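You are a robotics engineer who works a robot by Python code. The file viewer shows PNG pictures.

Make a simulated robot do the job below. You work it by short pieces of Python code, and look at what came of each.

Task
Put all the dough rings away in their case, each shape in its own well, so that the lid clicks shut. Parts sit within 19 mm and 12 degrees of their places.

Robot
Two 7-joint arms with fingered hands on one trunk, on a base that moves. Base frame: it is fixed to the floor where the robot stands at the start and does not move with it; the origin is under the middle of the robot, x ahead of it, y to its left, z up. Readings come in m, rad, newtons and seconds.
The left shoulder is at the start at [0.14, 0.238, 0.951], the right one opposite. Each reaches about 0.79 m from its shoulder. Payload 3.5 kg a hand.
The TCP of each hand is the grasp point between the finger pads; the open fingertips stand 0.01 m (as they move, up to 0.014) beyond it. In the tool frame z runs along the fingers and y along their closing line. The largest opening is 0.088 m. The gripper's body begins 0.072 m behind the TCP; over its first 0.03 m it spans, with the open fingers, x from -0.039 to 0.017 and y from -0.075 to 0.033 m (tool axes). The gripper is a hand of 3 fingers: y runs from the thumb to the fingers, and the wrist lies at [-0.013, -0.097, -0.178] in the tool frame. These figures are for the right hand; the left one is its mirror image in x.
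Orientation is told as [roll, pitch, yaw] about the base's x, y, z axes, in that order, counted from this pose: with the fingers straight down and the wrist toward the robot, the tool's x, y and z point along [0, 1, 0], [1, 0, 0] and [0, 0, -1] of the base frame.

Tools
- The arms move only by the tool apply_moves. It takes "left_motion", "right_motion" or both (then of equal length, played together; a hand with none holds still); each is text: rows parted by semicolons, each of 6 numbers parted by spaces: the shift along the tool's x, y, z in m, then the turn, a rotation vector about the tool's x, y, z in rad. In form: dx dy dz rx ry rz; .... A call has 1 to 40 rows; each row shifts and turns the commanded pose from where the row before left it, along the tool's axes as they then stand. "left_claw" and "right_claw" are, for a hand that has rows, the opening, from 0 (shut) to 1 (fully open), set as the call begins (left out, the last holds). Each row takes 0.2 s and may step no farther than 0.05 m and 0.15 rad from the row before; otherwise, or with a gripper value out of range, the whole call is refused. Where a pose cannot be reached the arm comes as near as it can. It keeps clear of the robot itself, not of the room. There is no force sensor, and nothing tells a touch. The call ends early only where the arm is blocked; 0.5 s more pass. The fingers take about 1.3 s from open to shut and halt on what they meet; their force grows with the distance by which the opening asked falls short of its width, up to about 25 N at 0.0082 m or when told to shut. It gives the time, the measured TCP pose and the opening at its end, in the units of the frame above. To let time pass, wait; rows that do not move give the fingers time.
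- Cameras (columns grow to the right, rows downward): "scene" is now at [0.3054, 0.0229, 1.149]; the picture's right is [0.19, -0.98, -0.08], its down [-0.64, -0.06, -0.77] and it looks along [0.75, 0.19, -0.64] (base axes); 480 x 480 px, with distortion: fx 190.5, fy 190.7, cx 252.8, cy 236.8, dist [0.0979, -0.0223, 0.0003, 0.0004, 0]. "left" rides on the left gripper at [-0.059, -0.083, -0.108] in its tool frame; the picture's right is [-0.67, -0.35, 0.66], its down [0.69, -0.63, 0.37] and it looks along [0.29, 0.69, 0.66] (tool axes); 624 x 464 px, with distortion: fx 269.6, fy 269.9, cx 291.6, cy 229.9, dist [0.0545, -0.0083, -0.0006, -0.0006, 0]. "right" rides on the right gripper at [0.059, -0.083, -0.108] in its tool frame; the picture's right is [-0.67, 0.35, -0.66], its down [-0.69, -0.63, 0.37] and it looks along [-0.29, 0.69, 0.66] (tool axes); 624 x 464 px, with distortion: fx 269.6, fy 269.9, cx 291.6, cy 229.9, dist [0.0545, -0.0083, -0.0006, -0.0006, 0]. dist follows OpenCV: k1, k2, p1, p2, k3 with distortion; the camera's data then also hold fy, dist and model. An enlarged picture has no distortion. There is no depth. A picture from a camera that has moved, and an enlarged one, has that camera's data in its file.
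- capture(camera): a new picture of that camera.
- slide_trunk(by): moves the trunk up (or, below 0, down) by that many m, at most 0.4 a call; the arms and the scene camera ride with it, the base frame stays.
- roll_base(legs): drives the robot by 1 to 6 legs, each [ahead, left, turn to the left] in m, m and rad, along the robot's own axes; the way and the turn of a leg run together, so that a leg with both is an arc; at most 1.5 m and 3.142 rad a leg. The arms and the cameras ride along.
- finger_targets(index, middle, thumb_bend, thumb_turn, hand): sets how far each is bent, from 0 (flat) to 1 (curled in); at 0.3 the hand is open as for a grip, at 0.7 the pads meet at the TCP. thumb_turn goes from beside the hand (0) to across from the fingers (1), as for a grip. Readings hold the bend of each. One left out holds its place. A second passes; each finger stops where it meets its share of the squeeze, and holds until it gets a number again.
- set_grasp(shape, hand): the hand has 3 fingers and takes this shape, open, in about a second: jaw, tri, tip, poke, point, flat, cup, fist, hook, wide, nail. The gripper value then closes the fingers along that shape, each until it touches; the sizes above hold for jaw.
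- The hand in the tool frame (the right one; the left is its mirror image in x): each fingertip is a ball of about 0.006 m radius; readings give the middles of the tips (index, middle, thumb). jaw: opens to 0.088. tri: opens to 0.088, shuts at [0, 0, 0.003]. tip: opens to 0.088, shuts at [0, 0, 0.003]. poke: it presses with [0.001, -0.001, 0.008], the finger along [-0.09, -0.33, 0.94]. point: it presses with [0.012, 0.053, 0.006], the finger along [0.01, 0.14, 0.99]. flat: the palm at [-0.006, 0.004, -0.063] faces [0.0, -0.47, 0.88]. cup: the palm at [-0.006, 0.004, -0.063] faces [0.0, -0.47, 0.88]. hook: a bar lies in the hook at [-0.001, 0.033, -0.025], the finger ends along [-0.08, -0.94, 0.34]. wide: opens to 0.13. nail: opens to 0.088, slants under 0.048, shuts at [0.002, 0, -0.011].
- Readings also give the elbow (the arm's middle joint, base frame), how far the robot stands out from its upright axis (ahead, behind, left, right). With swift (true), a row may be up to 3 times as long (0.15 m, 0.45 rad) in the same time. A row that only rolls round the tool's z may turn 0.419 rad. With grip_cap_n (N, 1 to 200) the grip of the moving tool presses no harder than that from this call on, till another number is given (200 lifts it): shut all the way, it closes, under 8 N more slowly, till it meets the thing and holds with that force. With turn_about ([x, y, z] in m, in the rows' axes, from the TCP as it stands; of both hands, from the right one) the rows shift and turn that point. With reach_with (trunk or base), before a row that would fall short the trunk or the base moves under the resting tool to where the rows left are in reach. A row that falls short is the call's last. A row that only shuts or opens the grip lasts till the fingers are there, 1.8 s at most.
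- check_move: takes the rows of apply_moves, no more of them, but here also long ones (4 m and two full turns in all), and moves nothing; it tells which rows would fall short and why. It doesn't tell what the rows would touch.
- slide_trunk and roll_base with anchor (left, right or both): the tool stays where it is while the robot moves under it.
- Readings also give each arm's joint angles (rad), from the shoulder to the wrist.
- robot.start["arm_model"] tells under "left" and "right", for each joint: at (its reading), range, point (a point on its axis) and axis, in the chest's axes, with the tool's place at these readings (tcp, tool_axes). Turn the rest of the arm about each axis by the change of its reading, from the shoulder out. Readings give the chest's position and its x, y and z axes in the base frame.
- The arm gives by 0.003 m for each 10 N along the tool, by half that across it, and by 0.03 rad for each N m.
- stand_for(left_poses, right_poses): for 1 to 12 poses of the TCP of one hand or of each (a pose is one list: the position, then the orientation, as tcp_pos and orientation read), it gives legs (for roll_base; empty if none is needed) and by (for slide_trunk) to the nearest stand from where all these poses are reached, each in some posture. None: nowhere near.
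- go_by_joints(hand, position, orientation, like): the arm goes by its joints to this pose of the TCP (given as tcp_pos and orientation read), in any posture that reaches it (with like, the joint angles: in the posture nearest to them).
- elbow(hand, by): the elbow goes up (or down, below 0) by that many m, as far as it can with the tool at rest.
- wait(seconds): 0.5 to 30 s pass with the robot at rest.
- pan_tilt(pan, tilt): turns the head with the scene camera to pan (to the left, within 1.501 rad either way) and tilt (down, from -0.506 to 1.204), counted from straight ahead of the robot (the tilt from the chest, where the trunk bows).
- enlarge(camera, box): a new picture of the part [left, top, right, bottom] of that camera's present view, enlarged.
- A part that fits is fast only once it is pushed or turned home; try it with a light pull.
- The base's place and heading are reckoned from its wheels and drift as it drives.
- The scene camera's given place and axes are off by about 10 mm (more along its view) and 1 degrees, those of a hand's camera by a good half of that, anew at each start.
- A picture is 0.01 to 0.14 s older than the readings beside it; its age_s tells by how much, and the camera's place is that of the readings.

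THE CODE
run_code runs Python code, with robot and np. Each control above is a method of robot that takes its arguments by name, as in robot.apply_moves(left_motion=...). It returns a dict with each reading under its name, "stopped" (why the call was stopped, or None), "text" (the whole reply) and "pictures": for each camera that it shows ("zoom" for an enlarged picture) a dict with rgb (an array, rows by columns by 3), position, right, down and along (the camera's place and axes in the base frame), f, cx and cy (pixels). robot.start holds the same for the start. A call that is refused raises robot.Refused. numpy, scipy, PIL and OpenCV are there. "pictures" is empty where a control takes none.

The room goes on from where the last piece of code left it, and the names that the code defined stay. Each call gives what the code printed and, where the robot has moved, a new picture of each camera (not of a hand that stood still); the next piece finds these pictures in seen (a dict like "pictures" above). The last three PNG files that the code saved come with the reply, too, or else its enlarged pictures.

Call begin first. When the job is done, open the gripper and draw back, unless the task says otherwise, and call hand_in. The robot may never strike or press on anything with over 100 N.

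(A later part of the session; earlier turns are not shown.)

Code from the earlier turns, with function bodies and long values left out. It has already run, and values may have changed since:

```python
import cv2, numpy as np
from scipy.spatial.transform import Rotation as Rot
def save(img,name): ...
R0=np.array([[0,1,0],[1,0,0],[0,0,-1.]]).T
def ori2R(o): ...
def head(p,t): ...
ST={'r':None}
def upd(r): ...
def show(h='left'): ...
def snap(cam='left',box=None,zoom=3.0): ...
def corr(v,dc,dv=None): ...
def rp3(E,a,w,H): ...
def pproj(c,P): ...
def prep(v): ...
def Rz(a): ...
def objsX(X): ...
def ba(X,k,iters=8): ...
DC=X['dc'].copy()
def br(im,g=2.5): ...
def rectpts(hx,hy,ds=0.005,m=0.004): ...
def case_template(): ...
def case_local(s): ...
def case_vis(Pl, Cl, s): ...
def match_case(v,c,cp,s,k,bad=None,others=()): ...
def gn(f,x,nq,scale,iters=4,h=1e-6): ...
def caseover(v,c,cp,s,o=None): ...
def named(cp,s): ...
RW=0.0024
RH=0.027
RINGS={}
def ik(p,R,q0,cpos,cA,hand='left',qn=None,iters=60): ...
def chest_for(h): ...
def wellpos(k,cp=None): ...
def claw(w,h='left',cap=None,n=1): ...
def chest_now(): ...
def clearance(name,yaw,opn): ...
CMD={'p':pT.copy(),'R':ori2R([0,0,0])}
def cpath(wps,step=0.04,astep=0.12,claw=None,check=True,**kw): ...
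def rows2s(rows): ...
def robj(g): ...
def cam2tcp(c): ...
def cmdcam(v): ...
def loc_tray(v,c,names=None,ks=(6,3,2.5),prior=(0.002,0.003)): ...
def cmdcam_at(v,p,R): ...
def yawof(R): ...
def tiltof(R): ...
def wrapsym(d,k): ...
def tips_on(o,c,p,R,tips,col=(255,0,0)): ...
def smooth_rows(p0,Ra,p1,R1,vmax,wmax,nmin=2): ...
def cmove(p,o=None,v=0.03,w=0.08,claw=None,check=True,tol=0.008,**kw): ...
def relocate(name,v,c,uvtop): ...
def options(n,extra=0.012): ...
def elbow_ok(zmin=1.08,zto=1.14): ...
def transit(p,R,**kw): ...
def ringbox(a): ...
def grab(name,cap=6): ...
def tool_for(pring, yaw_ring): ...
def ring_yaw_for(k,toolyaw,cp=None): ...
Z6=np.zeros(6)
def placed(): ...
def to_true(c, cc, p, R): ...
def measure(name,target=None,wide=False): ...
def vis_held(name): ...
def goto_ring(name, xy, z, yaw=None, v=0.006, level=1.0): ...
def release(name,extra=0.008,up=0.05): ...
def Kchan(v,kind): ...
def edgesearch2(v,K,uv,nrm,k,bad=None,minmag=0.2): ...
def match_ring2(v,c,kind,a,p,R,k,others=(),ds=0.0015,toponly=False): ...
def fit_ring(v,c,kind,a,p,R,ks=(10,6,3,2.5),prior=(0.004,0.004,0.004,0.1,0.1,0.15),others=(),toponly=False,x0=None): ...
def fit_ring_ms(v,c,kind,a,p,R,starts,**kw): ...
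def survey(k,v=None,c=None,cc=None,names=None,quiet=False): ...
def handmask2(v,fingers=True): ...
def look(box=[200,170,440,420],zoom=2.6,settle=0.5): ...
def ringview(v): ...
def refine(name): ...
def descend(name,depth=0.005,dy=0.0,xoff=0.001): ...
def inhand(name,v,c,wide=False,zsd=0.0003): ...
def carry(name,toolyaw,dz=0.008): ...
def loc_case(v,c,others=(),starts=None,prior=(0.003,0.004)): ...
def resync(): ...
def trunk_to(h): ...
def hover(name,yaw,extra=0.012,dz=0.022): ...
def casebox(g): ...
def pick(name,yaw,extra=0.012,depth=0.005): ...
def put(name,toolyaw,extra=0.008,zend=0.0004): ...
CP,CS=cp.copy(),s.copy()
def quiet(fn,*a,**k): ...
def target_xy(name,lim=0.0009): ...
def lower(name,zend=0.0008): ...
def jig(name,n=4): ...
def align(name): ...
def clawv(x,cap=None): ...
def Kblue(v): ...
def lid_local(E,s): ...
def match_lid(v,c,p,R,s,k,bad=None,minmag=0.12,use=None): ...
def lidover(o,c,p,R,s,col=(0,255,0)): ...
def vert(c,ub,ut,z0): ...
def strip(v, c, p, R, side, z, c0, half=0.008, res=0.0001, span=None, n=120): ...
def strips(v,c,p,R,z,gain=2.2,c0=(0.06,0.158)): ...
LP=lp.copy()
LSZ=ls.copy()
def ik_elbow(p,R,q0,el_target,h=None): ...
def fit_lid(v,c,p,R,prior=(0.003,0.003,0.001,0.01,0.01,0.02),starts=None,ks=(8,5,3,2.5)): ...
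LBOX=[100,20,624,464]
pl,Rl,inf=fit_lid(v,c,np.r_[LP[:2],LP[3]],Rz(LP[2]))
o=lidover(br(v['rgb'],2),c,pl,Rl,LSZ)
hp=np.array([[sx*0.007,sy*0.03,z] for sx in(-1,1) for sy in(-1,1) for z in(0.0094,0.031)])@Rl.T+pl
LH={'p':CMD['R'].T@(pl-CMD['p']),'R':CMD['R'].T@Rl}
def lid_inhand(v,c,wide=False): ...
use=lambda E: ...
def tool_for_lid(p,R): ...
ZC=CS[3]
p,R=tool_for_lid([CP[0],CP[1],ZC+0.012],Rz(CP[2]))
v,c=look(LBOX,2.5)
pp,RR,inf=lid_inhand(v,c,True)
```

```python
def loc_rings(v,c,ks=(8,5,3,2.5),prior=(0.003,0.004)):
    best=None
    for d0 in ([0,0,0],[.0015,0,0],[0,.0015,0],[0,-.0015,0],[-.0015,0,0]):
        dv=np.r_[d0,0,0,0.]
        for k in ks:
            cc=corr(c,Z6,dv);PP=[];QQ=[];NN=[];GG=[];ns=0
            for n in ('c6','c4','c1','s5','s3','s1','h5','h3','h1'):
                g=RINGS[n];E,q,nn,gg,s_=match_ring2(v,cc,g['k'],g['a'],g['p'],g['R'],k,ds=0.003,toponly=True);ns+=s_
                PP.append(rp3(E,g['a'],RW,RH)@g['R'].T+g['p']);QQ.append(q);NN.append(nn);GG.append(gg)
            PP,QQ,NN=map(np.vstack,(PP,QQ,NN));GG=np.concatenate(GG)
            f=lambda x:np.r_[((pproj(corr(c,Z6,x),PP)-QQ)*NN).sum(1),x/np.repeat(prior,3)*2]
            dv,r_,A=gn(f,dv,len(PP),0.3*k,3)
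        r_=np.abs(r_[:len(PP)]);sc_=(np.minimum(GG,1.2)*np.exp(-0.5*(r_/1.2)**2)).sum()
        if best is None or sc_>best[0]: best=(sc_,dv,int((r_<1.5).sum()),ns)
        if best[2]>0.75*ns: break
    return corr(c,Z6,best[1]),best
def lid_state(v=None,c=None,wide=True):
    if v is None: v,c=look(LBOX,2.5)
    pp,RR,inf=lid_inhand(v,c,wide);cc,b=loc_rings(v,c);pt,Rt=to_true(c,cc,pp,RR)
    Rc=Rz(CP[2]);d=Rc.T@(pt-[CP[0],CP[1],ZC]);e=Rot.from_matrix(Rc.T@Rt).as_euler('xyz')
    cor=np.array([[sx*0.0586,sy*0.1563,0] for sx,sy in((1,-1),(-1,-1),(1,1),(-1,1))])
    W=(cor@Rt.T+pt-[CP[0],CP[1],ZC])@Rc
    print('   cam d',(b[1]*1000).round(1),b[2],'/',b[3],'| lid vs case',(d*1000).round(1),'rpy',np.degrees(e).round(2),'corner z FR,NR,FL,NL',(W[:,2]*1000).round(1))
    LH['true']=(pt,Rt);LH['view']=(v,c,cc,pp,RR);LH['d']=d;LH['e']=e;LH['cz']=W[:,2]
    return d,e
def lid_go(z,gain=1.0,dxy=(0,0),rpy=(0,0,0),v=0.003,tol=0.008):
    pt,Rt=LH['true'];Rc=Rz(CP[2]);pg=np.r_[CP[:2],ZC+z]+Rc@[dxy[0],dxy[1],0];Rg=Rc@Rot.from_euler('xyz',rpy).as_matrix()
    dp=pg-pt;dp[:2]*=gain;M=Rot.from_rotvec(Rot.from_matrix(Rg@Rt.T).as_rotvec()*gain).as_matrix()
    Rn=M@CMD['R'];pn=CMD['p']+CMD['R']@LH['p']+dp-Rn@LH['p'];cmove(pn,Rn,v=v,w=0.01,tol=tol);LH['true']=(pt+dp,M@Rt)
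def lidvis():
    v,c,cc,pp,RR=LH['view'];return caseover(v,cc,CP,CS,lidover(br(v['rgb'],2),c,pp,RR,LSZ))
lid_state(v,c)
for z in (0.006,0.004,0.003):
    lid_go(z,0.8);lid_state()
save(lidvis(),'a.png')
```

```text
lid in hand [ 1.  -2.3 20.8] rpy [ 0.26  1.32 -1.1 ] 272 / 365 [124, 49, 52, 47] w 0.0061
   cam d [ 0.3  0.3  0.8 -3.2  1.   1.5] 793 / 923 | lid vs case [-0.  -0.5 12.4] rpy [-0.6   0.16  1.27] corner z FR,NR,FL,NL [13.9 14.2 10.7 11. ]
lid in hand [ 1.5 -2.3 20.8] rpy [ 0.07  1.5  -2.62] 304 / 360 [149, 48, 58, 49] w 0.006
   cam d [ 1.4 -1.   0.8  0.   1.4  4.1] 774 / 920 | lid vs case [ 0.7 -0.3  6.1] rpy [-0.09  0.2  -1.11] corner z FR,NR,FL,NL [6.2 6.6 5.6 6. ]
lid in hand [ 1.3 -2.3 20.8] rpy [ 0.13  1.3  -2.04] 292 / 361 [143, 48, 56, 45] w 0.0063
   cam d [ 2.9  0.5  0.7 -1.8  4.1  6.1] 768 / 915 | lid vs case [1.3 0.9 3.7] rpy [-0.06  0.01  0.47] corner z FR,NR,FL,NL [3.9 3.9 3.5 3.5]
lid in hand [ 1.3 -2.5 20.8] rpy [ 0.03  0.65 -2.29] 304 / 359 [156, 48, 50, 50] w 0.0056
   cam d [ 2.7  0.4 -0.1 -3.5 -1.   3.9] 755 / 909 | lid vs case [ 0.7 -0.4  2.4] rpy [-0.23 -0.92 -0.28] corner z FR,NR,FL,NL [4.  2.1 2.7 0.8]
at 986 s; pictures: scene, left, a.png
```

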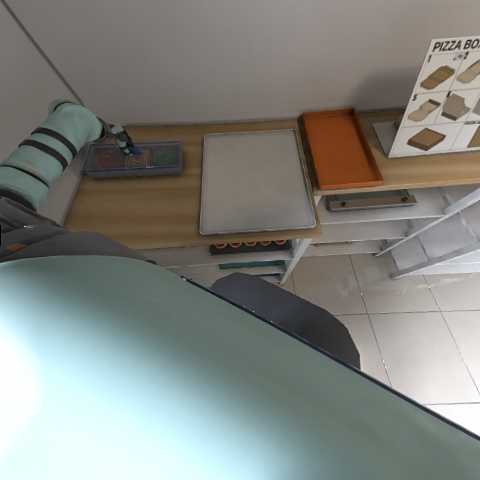

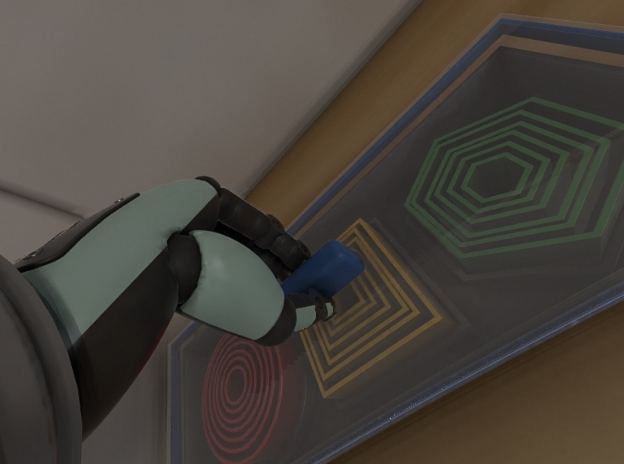

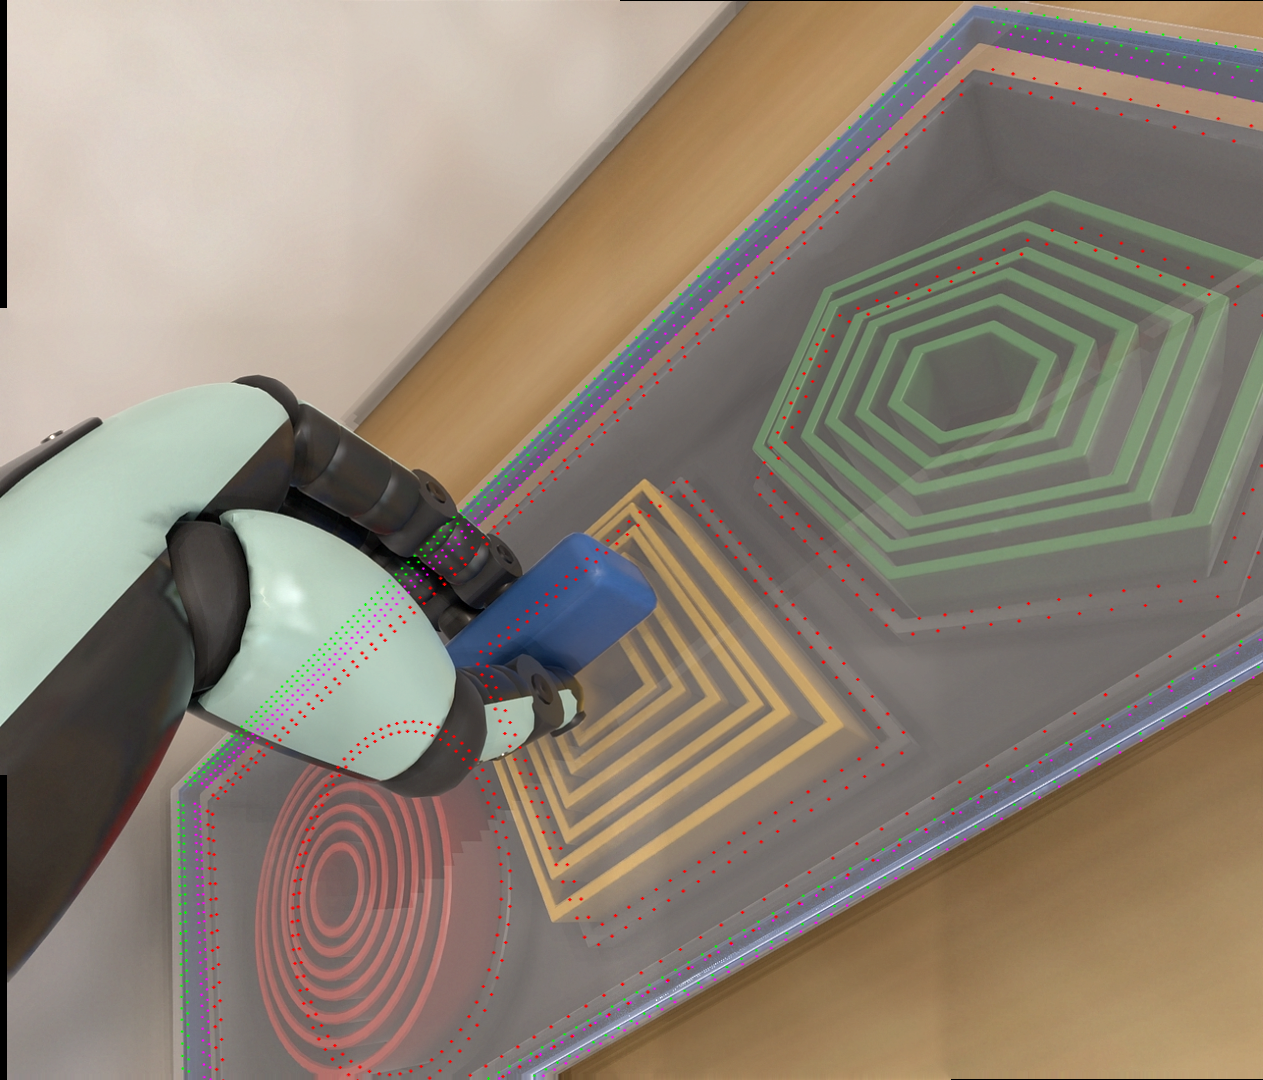

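```python
lid_go(-0.002,0.7);lid_state()
save(lidvis(),'a.png');show()
```

```text
lid in hand [ 0.9 -2.4 21. ] rpy [-0.08  0.48 -2.03] 221 / 359 [98, 48, 37, 38] w 0.0056
   cam d [ 2.6  0.  -0.9  2.6 -1.   0.7] 748 / 888 | lid vs case [ 0.4 -0.2 -2.6] rpy [ 0.16 -0.5  -0.01] corner z FR,NR,FL,NL [-2.5 -3.6 -1.7 -2.7]
left t 987.0 tcp [0.7666, 0.4613, 0.9178] [0.003, -0.025, 0.163] w 0.0056 elbow [0.3783, 0.4464, 1.1299] q [0.014, 1.075, 0.129, 1.227, 1.155, -0.99, 0.548] trunk [-0.344, 0.11]
at 987 s; pictures: scene, left, a.png
```

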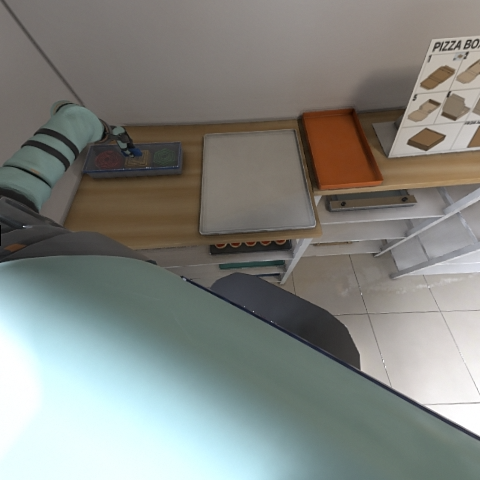

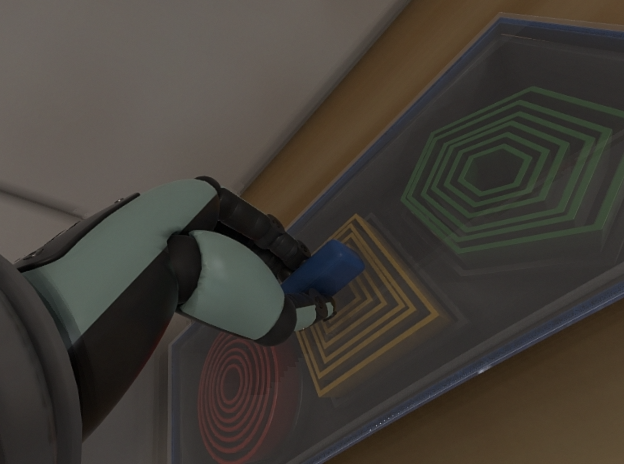

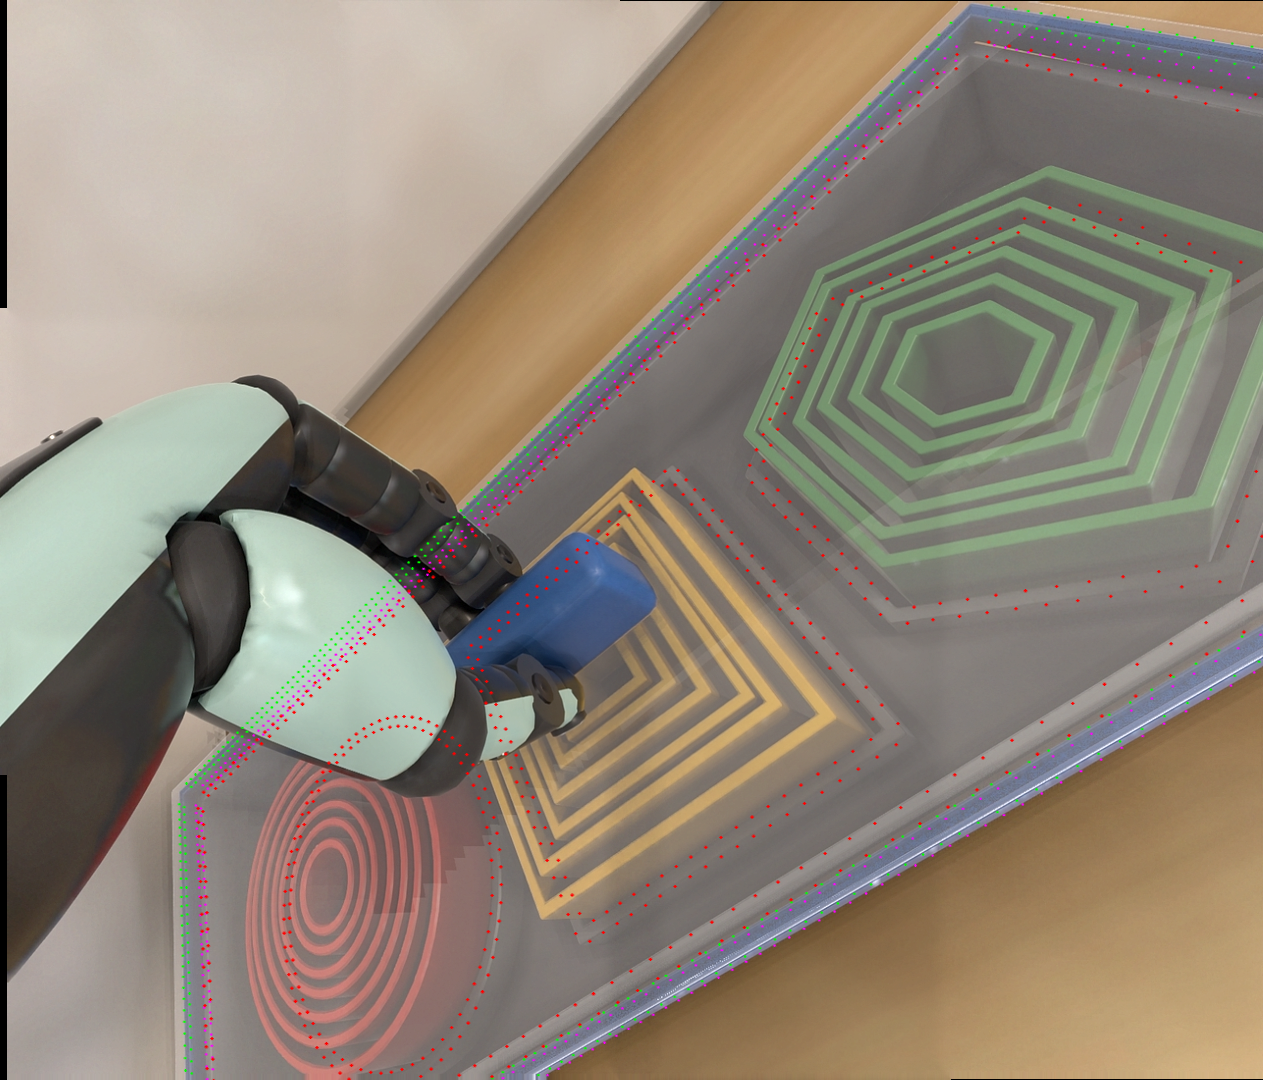

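```python
lid_go(-0.005,0.6);lid_state()
lid_go(-0.0075,0.6);lid_state();show();print(CMD['p'])
save(lidvis(),'a.png')
```

```text
lid in hand [ 1.  -2.5 21. ] rpy [ 0.    0.42 -1.8 ] 224 / 359 [109, 48, 30, 37] w 0.0056
   cam d [ 2.6  0.5 -0.5  4.3  2.3  0.4] 755 / 885 | lid vs case [-0.2  0.6 -4.6] rpy [ 0.27 -0.09  0.21] corner z FR,NR,FL,NL [-5.2 -5.4 -3.8 -4. ]
lid in hand [ 1.3 -1.9 20.8] rpy [ 0.31  0.02 -1.89] 246 / 359 [109, 49, 53, 35] w 0.0056
   cam d [ 2.   0.6  1.  -1.6  0.6  2.4] 753 / 881 | lid vs case [-0.2  0.2 -6.1] rpy [ 0.06 -0.48  0.12] corner z FR,NR,FL,NL [-5.8 -6.8 -5.5 -6.4]
left t 989.2 tcp [0.7653, 0.4612, 0.9126] [-0.006, -0.015, 0.163] w 0.0056 elbow [0.3774, 0.448, 1.1281] q [0.017, 1.072, 0.127, 1.213, 1.169, -0.99, 0.534] trunk [-0.344, 0.11]
[0.7648 0.4609 0.9115]
at 989 s; pictures: scene, left, a.png
```

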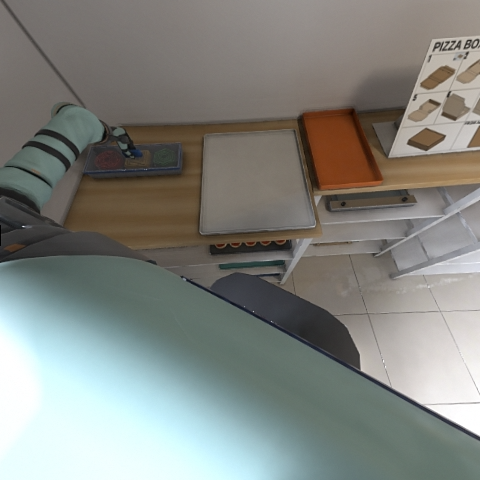

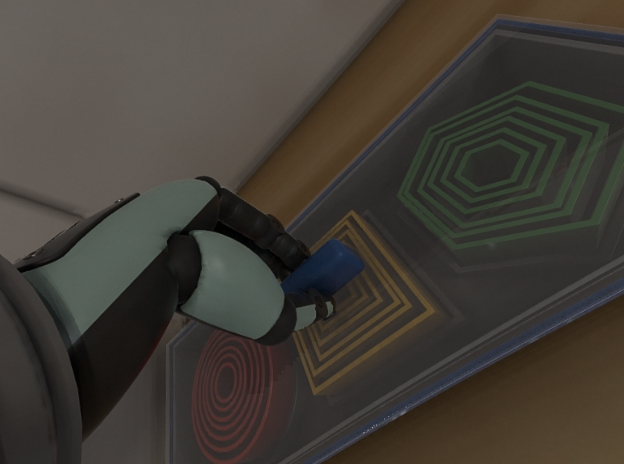

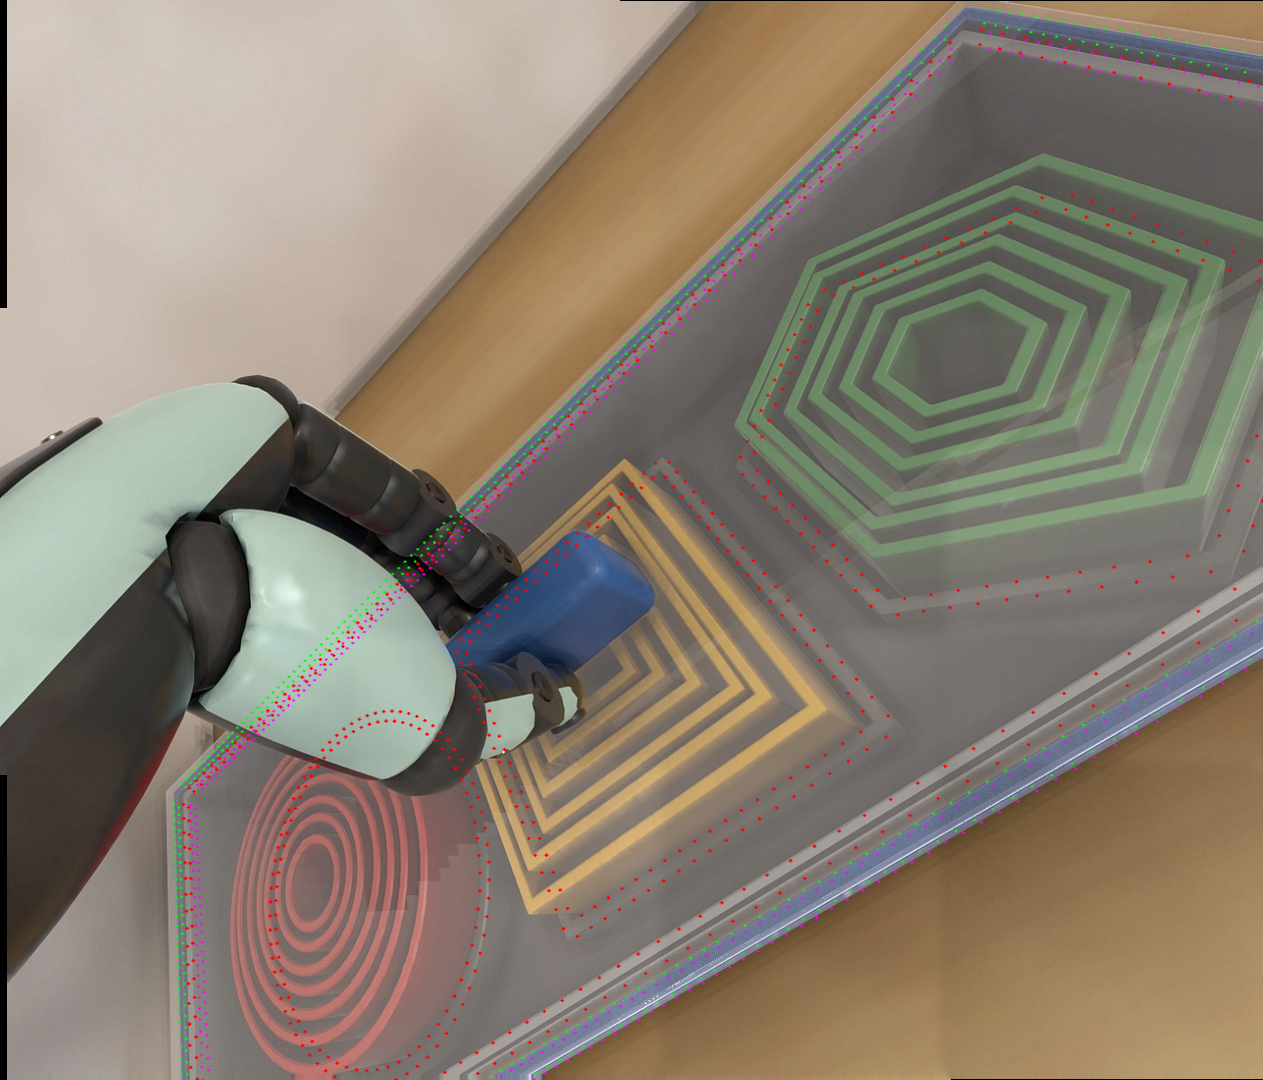

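```python
PSEAT=CMD['p'].copy();RSEAT=CMD['R'].copy()
def rawrel(d,n=3):
    dl=CMD['R'].T@np.array(d,float)/n
    r=upd(robot.apply_moves(left_motion=rows2s([np.r_[dl,0,0,0]]*n)));CMD['p']=CMD['p']+d;return r
def truecam():
    upd(robot.wait(seconds=0.5));v=prep(snap('left',LBOX,2.5));v['hm']=handmask2(v);v['hmr']=handmask2(v,False);c=corr(v,DC);return v,c
def press_state():
    v,c=truecam();pt,Rt=cam2tcp(c);keep=dict(CMD);CMD['p'],CMD['R']=pt,Rt
    print('give',((pt-keep['p'])*1000).round(1),'rot',Rot.from_matrix(Rt@keep['R'].T).as_rotvec().round(3),'tips',ST['r']['left_fingertips'])
    try: lid_state(v,c,False)
    finally: CMD.update(keep)
    return pt[2]-keep['p'][2]
for i in range(3):
    r=rawrel([0,0,-0.003]);g_=press_state()
    if r.get('stopped') or g_>0.009: break
show()
```

```text
give [1.6 1.6 3.3] rot [-0.003 -0.003 -0.001] tips [[-0.0052, 0.007, 0.003], [0.0082, 0.008, 0.0035], [-0.0011, -0.0128, 0.0025]]
lid in hand [ 1.1 -2.3 20.5] rpy [ 0.33  0.79 -1.85] 239 / 360 [109, 48, 56, 26] w 0.0056
   cam d [ 1.  -1.1 -0.2  1.6  3.7  3.8] 740 / 880 | lid vs case [-0.3  0.2 -6.8] rpy [0.08 0.29 0.16] corner z FR,NR,FL,NL [-7.3 -6.7 -6.9 -6.3]
give [1.4 1.5 6. ] rot [-0.003 -0.005 -0.001] tips [[-0.0052, 0.007, 0.003], [0.0082, 0.008, 0.0035], [-0.0011, -0.0128, 0.0025]]
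lid in hand [ 1.1 -2.1 20.2] rpy [ 0.35  0.93 -1.85] 235 / 360 [109, 48, 45, 33] w 0.0059
   cam d [ 0.9 -1.2 -0.3  1.7  3.4  3.9] 753 / 881 | lid vs case [-0.3  0.2 -6.8] rpy [0.11 0.31 0.17] corner z FR,NR,FL,NL [-7.4 -6.8 -6.9 -6.2]
give [2.2 1.5 8.5] rot [-0.001 -0.007 -0.   ] tips [[-0.0052, 0.007, 0.003], [0.0082, 0.008, 0.0035], [-0.0011, -0.0128, 0.0025]]
lid in hand [ 1.4 -2.2 19.9] rpy [ 0.3   0.93 -1.86] 230 / 357 [109, 48, 54, 19] w 0.006
   cam d [ 0.3 -0.9  0.2 -0.5  4.4  3.1] 750 / 882 | lid vs case [-0.4  0.4 -6.8] rpy [0.07 0.24 0.17] corner z FR,NR,FL,NL [-7.2 -6.8 -6.9 -6.4]
left t 992.9 tcp [0.766, 0.4625, 0.9102] [-0.005, -0.016, 0.163] w 0.006 elbow [0.3809, 0.4447, 1.1249] q [0.028, 1.066, 0.122, 1.196, 1.169, -0.979, 0.518] trunk [-0.344, 0.11]
at 993 s; pictures: scene, 2420_zoom.png, 2421_zoom.png, 2422_zoom.png
```

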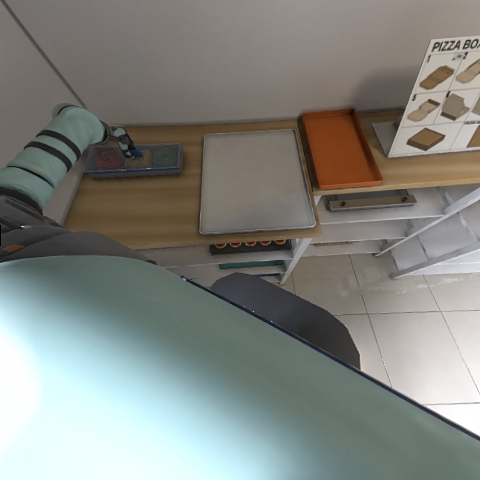

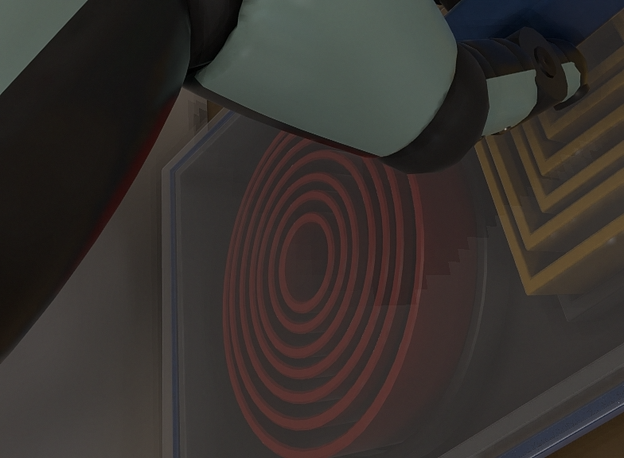

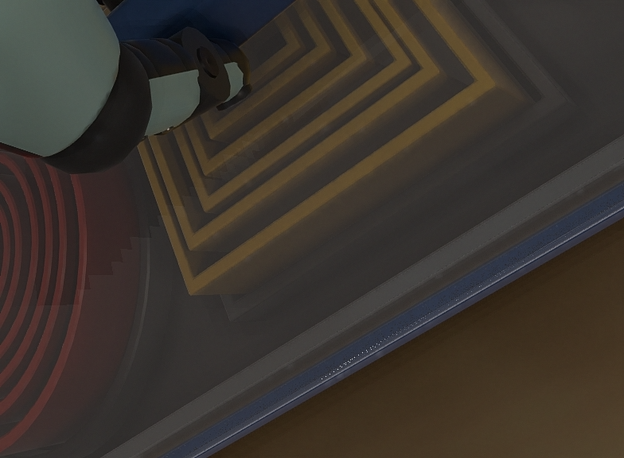

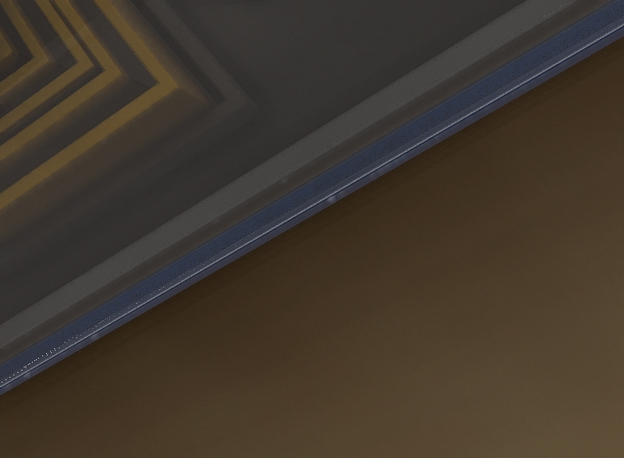

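```python
rawrel([0,0,0.009],4);press_state()
rawrel([0,0,0.004],3);press_state();show()
v,c,cc,pp,RR=LH['view'];save(lidvis(),'a.png')
```

```text
give [2.  0.2 0.4] rot [-0.005 -0.003  0.   ] tips [[-0.0052, 0.007, 0.003], [0.0082, 0.008, 0.0035], [-0.0011, -0.0128, 0.0025]]
lid in hand [ 1.1 -2.1 21. ] rpy [ 0.35  0.85 -1.83] 247 / 360 [109, 48, 55, 35] w 0.0058
   cam d [ 0.4 -0.1  0.6  3.1  4.4  2.5] 758 / 881 | lid vs case [-0.4  0.  -6.2] rpy [0.1  0.39 0.19] corner z FR,NR,FL,NL [-6.9 -6.1 -6.3 -5.6]
give [ 2.2 -0.5  0.7] rot [-0.002 -0.003 -0.   ] tips [[-0.0035, 0.0067, 0.0032], [0.0094, 0.0071, 0.0031], [-0.0011, -0.0128, 0.0025]]
lid in hand [ 0.9 -1.9 21.2] rpy [ 0.17  0.79 -1.82] 235 / 362 [107, 48, 45, 35] w 0.0052
   cam d [ 0.   0.7 -0.8 -0.4  3.7  2.9] 770 / 889 | lid vs case [-0.3 -0.4 -3.8] rpy [-0.11  0.3   0.19] corner z FR,NR,FL,NL [-3.8 -3.2 -4.4 -3.8]
left t 996.1 tcp [0.767, 0.4613, 0.916] [-0.008, -0.011, 0.16] w 0.0052 elbow [0.3794, 0.4453, 1.1319] q [0.012, 1.079, 0.131, 1.223, 1.176, -0.998, 0.541] trunk [-0.344, 0.11]
at 996 s; pictures: scene, left, a.png
```

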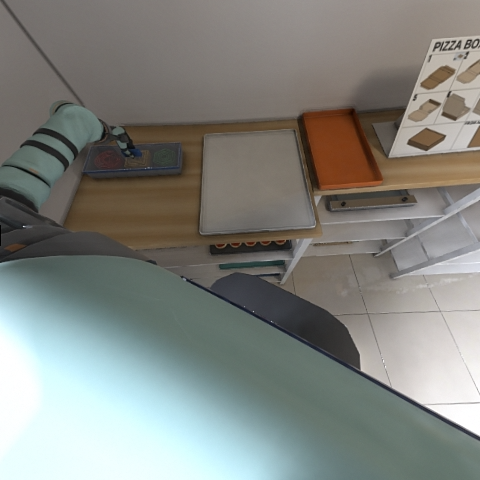

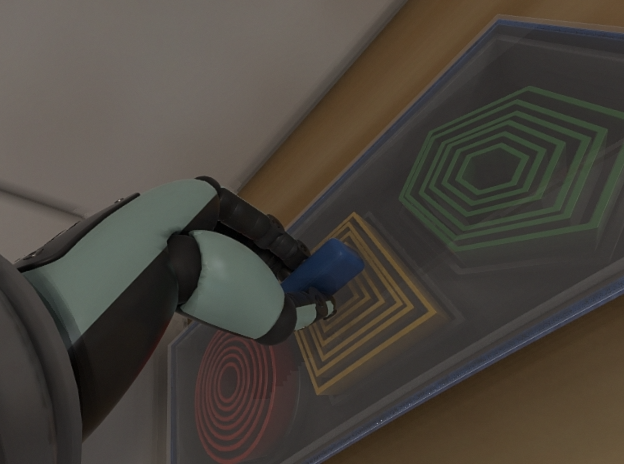

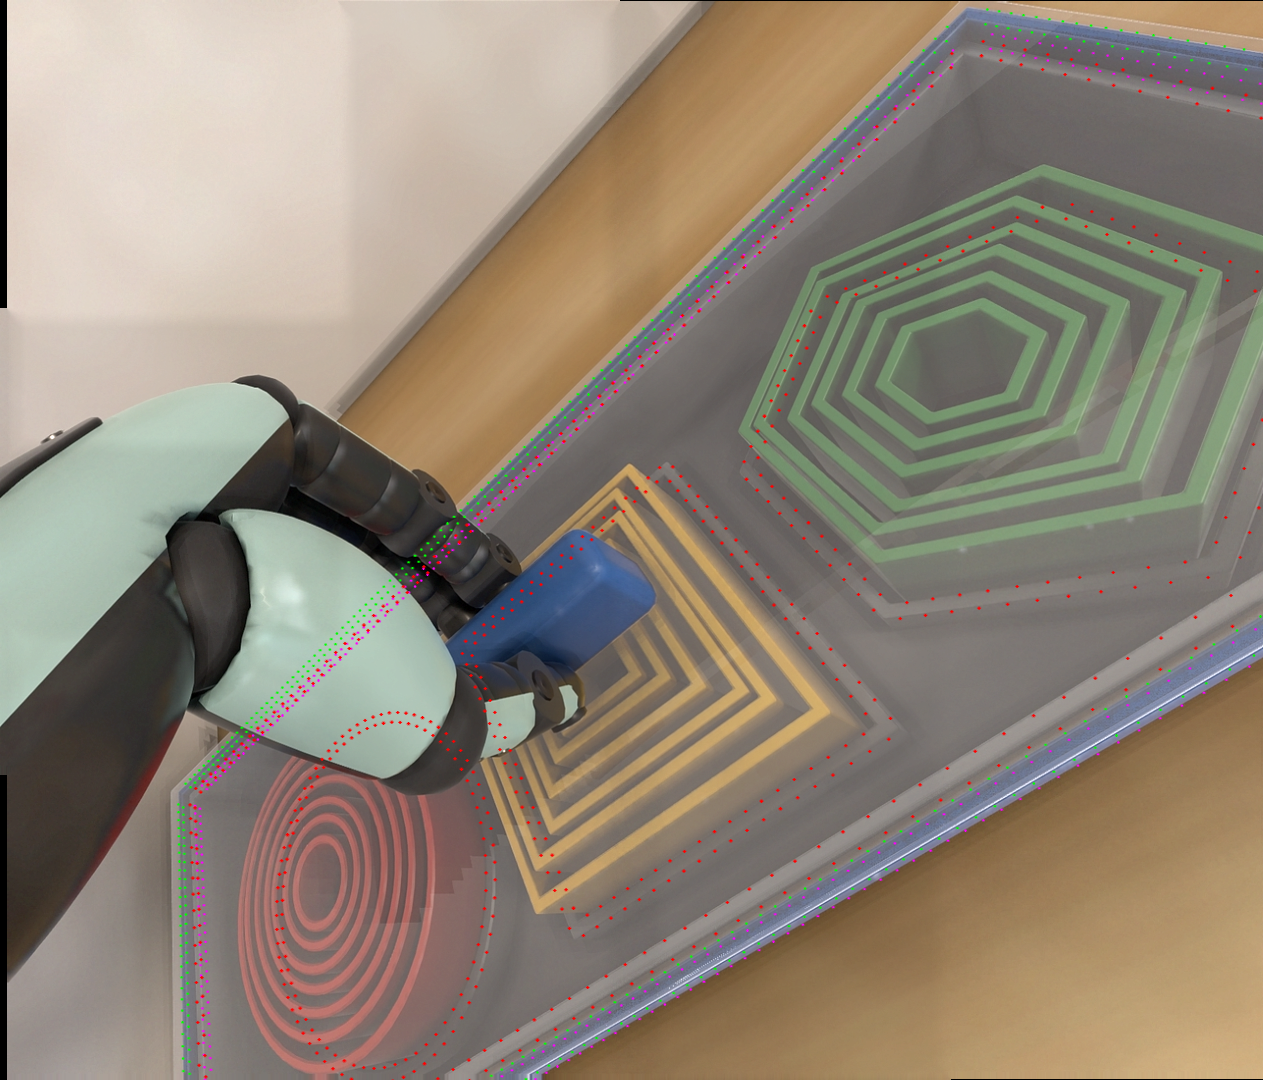

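```python
def press_state(hold=0.5):
    upd(robot.wait(seconds=hold));v=prep(snap('left',LBOX,2.5));v['hm']=handmask2(v);v['hmr']=handmask2(v,False);c=corr(v,DC)
    pt,Rt=cam2tcp(c);keep=dict(CMD);CMD['p'],CMD['R']=pt,Rt
    print('cmd z',keep['p'][2].round(4),'give',((pt-keep['p'])*1000).round(1),'rot',Rot.from_matrix(Rt@keep['R'].T).as_rotvec().round(3))
    try: lid_state(v,c,False)
    finally: CMD.update(keep)
    return pt[2]-keep['p'][2]
rawrel([-0.0004,0.0003,-0.005],3);press_state()
rawrel([0,0,-0.008],4);press_state()
for i in range(2):
    r=rawrel([0,0,-0.003]);g_=press_state(1.0)
    if r.get('stopped') or g_>0.0135: break
if not r.get('stopped'):
    rawrel([0,0,0.9105-CMD['p'][2]],5);press_state()
    rawrel([0,0,0.002],2);press_state()
save(lidvis()[::2,::2],'a.png')
```

```text
cmd z 0.9105 give [1.5 0.2 0.3] rot [-0.002 -0.003 -0.003]
lid in hand [ 1.3 -1.9 20.8] rpy [ 0.31  0.47 -1.78] 245 / 363 [109, 49, 56, 31] w 0.0051
   cam d [ 0.9 -0.   1.4  0.9  3.   4.3] 753 / 885 | lid vs case [-0.5  0.5 -6.5] rpy [ 0.11 -0.09  0.18] corner z FR,NR,FL,NL [-6.7 -6.9 -6.1 -6.3]
cmd z 0.9025 give [2.1 0.1 9.1] rot [-0.001 -0.008 -0.001]
lid in hand [ 1.7 -2.  19.9] rpy [ 0.25  1.04 -1.86] 231 / 361 [109, 49, 54, 19] w 0.0052
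   cam d [ 0.6 -0.  -0.5  0.9  4.7  3.9] 747 / 883 | lid vs case [-0.5  0.8 -6.8] rpy [0.08 0.28 0.17] corner z FR,NR,FL,NL [-7.3 -6.7 -6.9 -6.4]
cmd z 0.8995 give [ 1.1  0.1 11.8] rot [-0.002 -0.011  0.001]
lid in hand [ 1.5 -1.4 19.7] rpy [ 0.34  1.24 -1.95] 240 / 361 [109, 50, 46, 35] w 0.006
   cam d [ 1.2 -0.2 -0.5  0.6  2.8  4.1] 747 / 883 | lid vs case [ 0.1  0.5 -6.8] rpy [0.08 0.26 0.18] corner z FR,NR,FL,NL [-7.2 -6.7 -6.8 -6.3]
cmd z 0.8965 give [ 1.  -0.4 14.5] rot [-0.002 -0.016  0.001]
lid in hand [ 1.5 -1.3 19.6] rpy [ 0.43  1.48 -1.99] 238 / 360 [109, 50, 42, 37] w 0.0059
   cam d [ 1.5  0.3 -0.2  0.4  3.8  3.6] 753 / 879 | lid vs case [ 0.4  0.3 -6.8] rpy [0.1  0.24 0.16] corner z FR,NR,FL,NL [-7.2 -6.7 -6.8 -6.3]
cmd z 0.9105 give [2.8 1.6 2.5] rot [-0.001 -0.004 -0.001]
lid in hand [ 1.2 -1.1 20.5] rpy [ 0.37  0.76 -1.9 ] 246 / 360 [109, 50, 53, 34] w 0.0057
   cam d [-0.1 -1.4 -1.2 -0.7  3.9  4.9] 754 / 885 | lid vs case [ 0.4  0.3 -6.8] rpy [0.1  0.22 0.16] corner z FR,NR,FL,NL [-7.3 -6.8 -6.8 -6.4]
cmd z 0.9125 give [2.6 2.  0.8] rot [-0.002 -0.004 -0.002]
lid in hand [ 1.1 -1.1 20.7] rpy [ 0.38  0.71 -1.88] 241 / 361 [109, 50, 54, 28] w 0.0057
   cam d [ 0.  -1.6 -1.3 -0.6  4.   5. ] 759 / 883 | lid vs case [ 0.3  0.4 -6.8] rpy [0.07 0.2  0.15] corner z FR,NR,FL,NL [-7.1 -6.7 -6.8 -6.4]
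at 1006 s; pictures: scene, left, a.png
```

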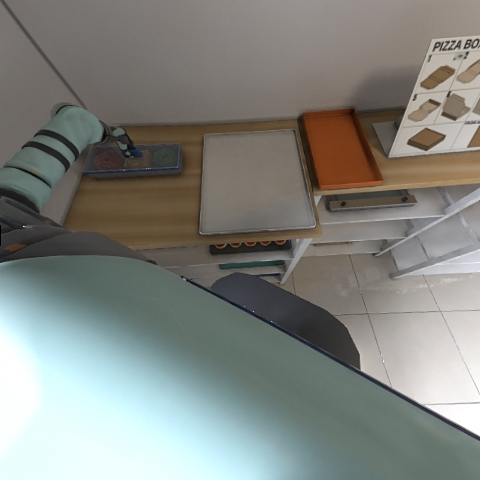

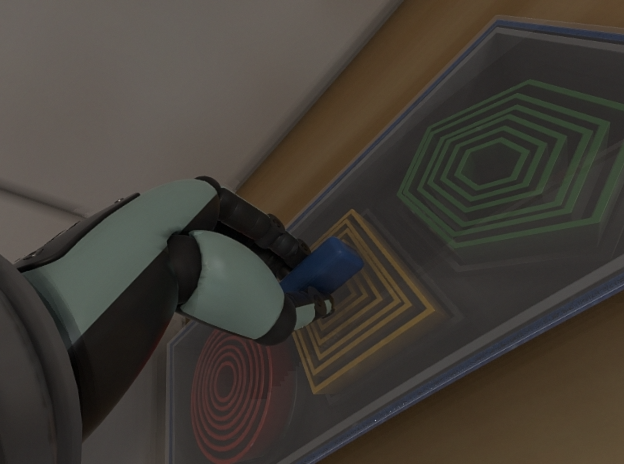

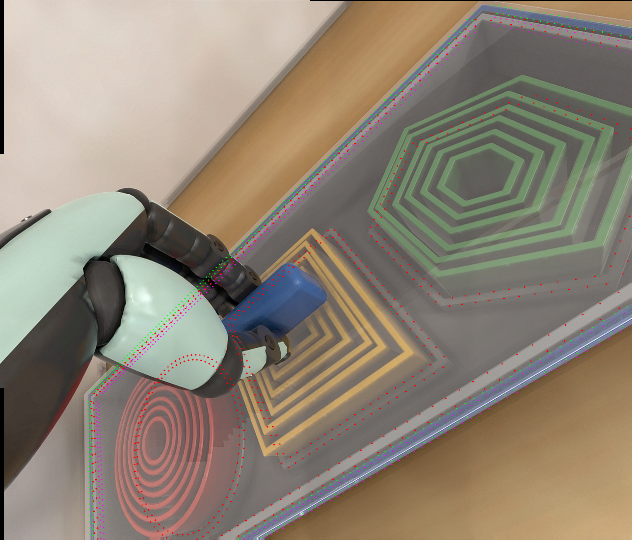

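```python
rawrel([0,0,0.0015],2);press_state()
if LH['d'][2]<-0.0063: rawrel([0,0,0.0015],2);press_state()
save(lidvis()[::2,::2],'a.png')
```

```text
cmd z 0.914 give [ 2.5  1.7 -0.6] rot [-0.002 -0.003 -0.001]
lid in hand [ 1.3 -1.1 20.8] rpy [ 0.35  0.69 -1.9 ] 243 / 363 [109, 50, 54, 30] w 0.0057
   cam d [ 0.  -1.6 -1.2 -0.5  3.6  5. ] 749 / 882 | lid vs case [ 0.3  0.3 -6.7] rpy [0.06 0.17 0.17] corner z FR,NR,FL,NL [-7.1 -6.7 -6.8 -6.4]
cmd z 0.9155 give [ 1.   2.3 -2.3] rot [-0.003 -0.003 -0.001]
lid in hand [ 1.1 -1.3 21.1] rpy [ 0.37  0.82 -2.08] 229 / 359 [109, 50, 54, 16] w 0.0056
   cam d [ 1.8 -2.4 -1.   0.7  2.5  7.7] 757 / 883 | lid vs case [ 0.3  0.2 -6.7] rpy [0.07 0.27 0.16] corner z FR,NR,FL,NL [-7.1 -6.6 -6.8 -6.3]
at 1008 s; pictures: scene, a.png
```

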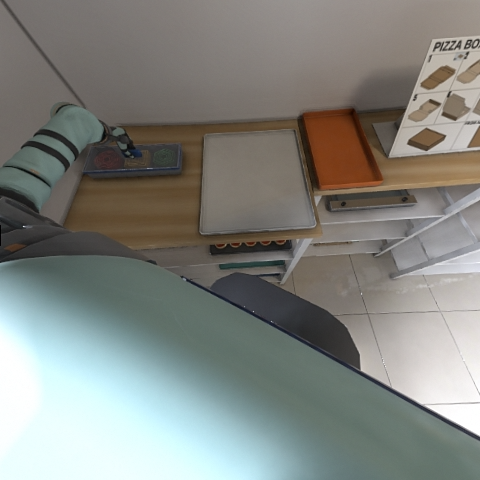

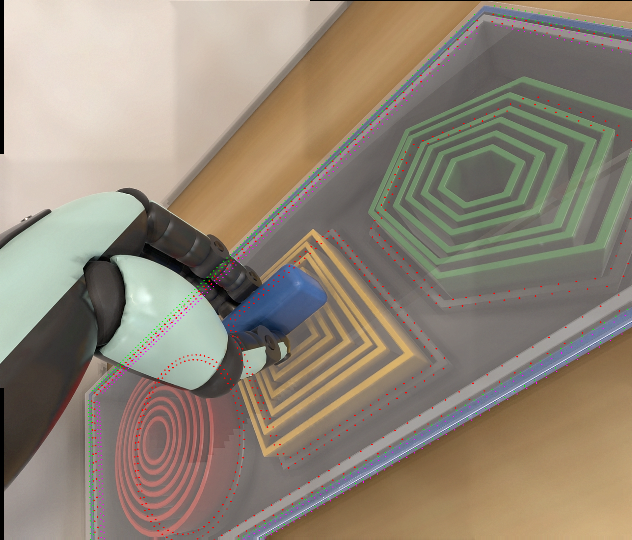

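```python
rawrel([0,0,0.0015],2);press_state();held=LH['d'][2]<-0.0063
print('latched',held)
if held:
    rawrel([0,0,0.9112-CMD['p'][2]],4);press_state()
save(lidvis()[::2,::2],'a.png');show()
```

```text
cmd z 0.917 give [ 1.7  1.7 -3. ] rot [-0.003 -0.002 -0.   ]
lid in hand [ 1.4 -1.6 21.2] rpy [ 0.51  2.07 -2.94] 232 / 359 [110, 49, 56, 17] w 0.0054
   cam d [  0.1  -2.8  -2.6  -1.2 -14.2  21.9] 725 / 875 | lid vs case [ 0.2  0.2 -6.7] rpy [0.04 0.63 0.14] corner z FR,NR,FL,NL [-7.4 -6.1 -7.2 -6. ]
latched True
cmd z 0.9112 give [1.5 0.7 0.8] rot [-0.004 -0.005 -0.002]
lid in hand [ 1.9 -1.1 20.9] rpy [ 0.31  0.88 -3.28] 227 / 356 [109, 51, 49, 18] w 0.0054
   cam d [ 2.7 -2.9  0.1  1.6  3.9 28.8] 732 / 873 | lid vs case [ 0.3  0.5 -6.8] rpy [0.05 0.27 0.14] corner z FR,NR,FL,NL [-7.1 -6.6 -6.9 -6.4]
left t 1010.4 tcp [0.7655, 0.4632, 0.9128] [-0.006, -0.015, 0.164] w 0.0054 elbow [0.3764, 0.4421, 1.1275] q [0.012, 1.073, 0.127, 1.216, 1.169, -0.986, 0.536] trunk [-0.344, 0.11]
at 1010 s; pictures: scene, a.png
```

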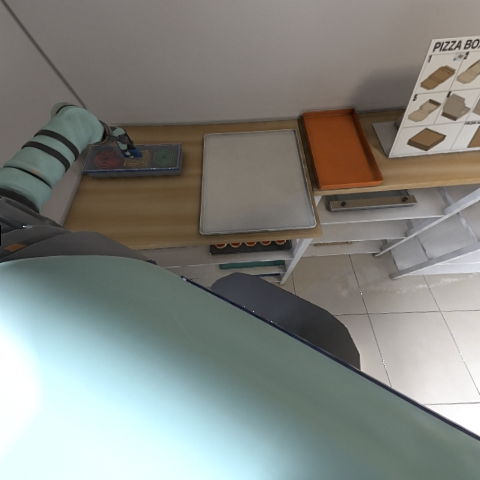

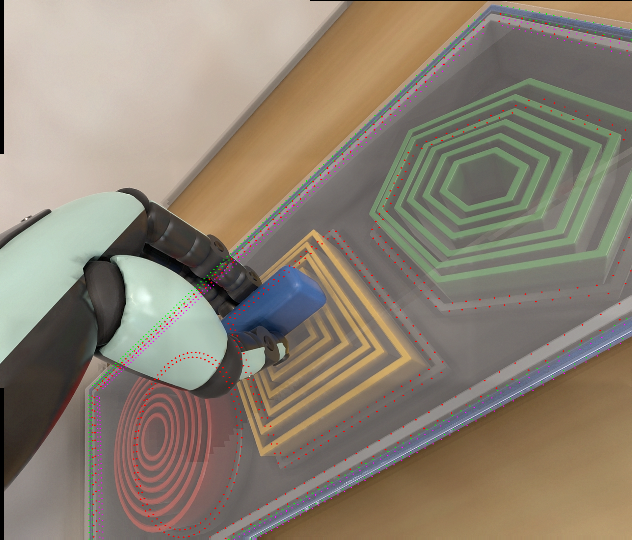

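```python
rawrel([0,0,0.0005],1)
claw(0.04);upd(robot.wait(seconds=0.5));print(ST['r']['left_width'])
cmove(CMD['p']+[0,0,0.06],v=0.008)
cmove([0.75,0.48,1.04],(0,0.25,0.2),v=0.015,w=0.05);claw(0.088);show()
v,c=look([250,40,624,464],2.5);save(br(v['rgb'],2),'a.png')
cmove([0.62,0.22,1.10],(0,0,0.0),v=0.02,w=0.05);show()
hv=head(0.55,0.8)
z=robot.enlarge(camera='scene',box=[80,150,400,400])['pictures']['zoom'];save(br(z['rgb'],1.6),'b.png')
```

```text
0.0398
left t 1018.6 tcp [0.7503, 0.481, 1.041] [0.0, 0.243, 0.199] w 0.0855 elbow [0.4097, 0.4594, 1.2133] q [0.145, 1.358, 0.119, 1.159, 1.648, -1.541, 0.679] trunk [-0.344, 0.11]
left t 1025.1 tcp [0.6198, 0.2217, 1.1017] [0.003, -0.004, 0.0] w 0.0855 elbow [0.38, 0.4813, 1.2729] q [-0.143, 1.569, 0.208, 2.361, 1.473, -1.607, 1.7] trunk [-0.344, 0.11]
at 1027 s; pictures: scene, left, a.png, b.png
```

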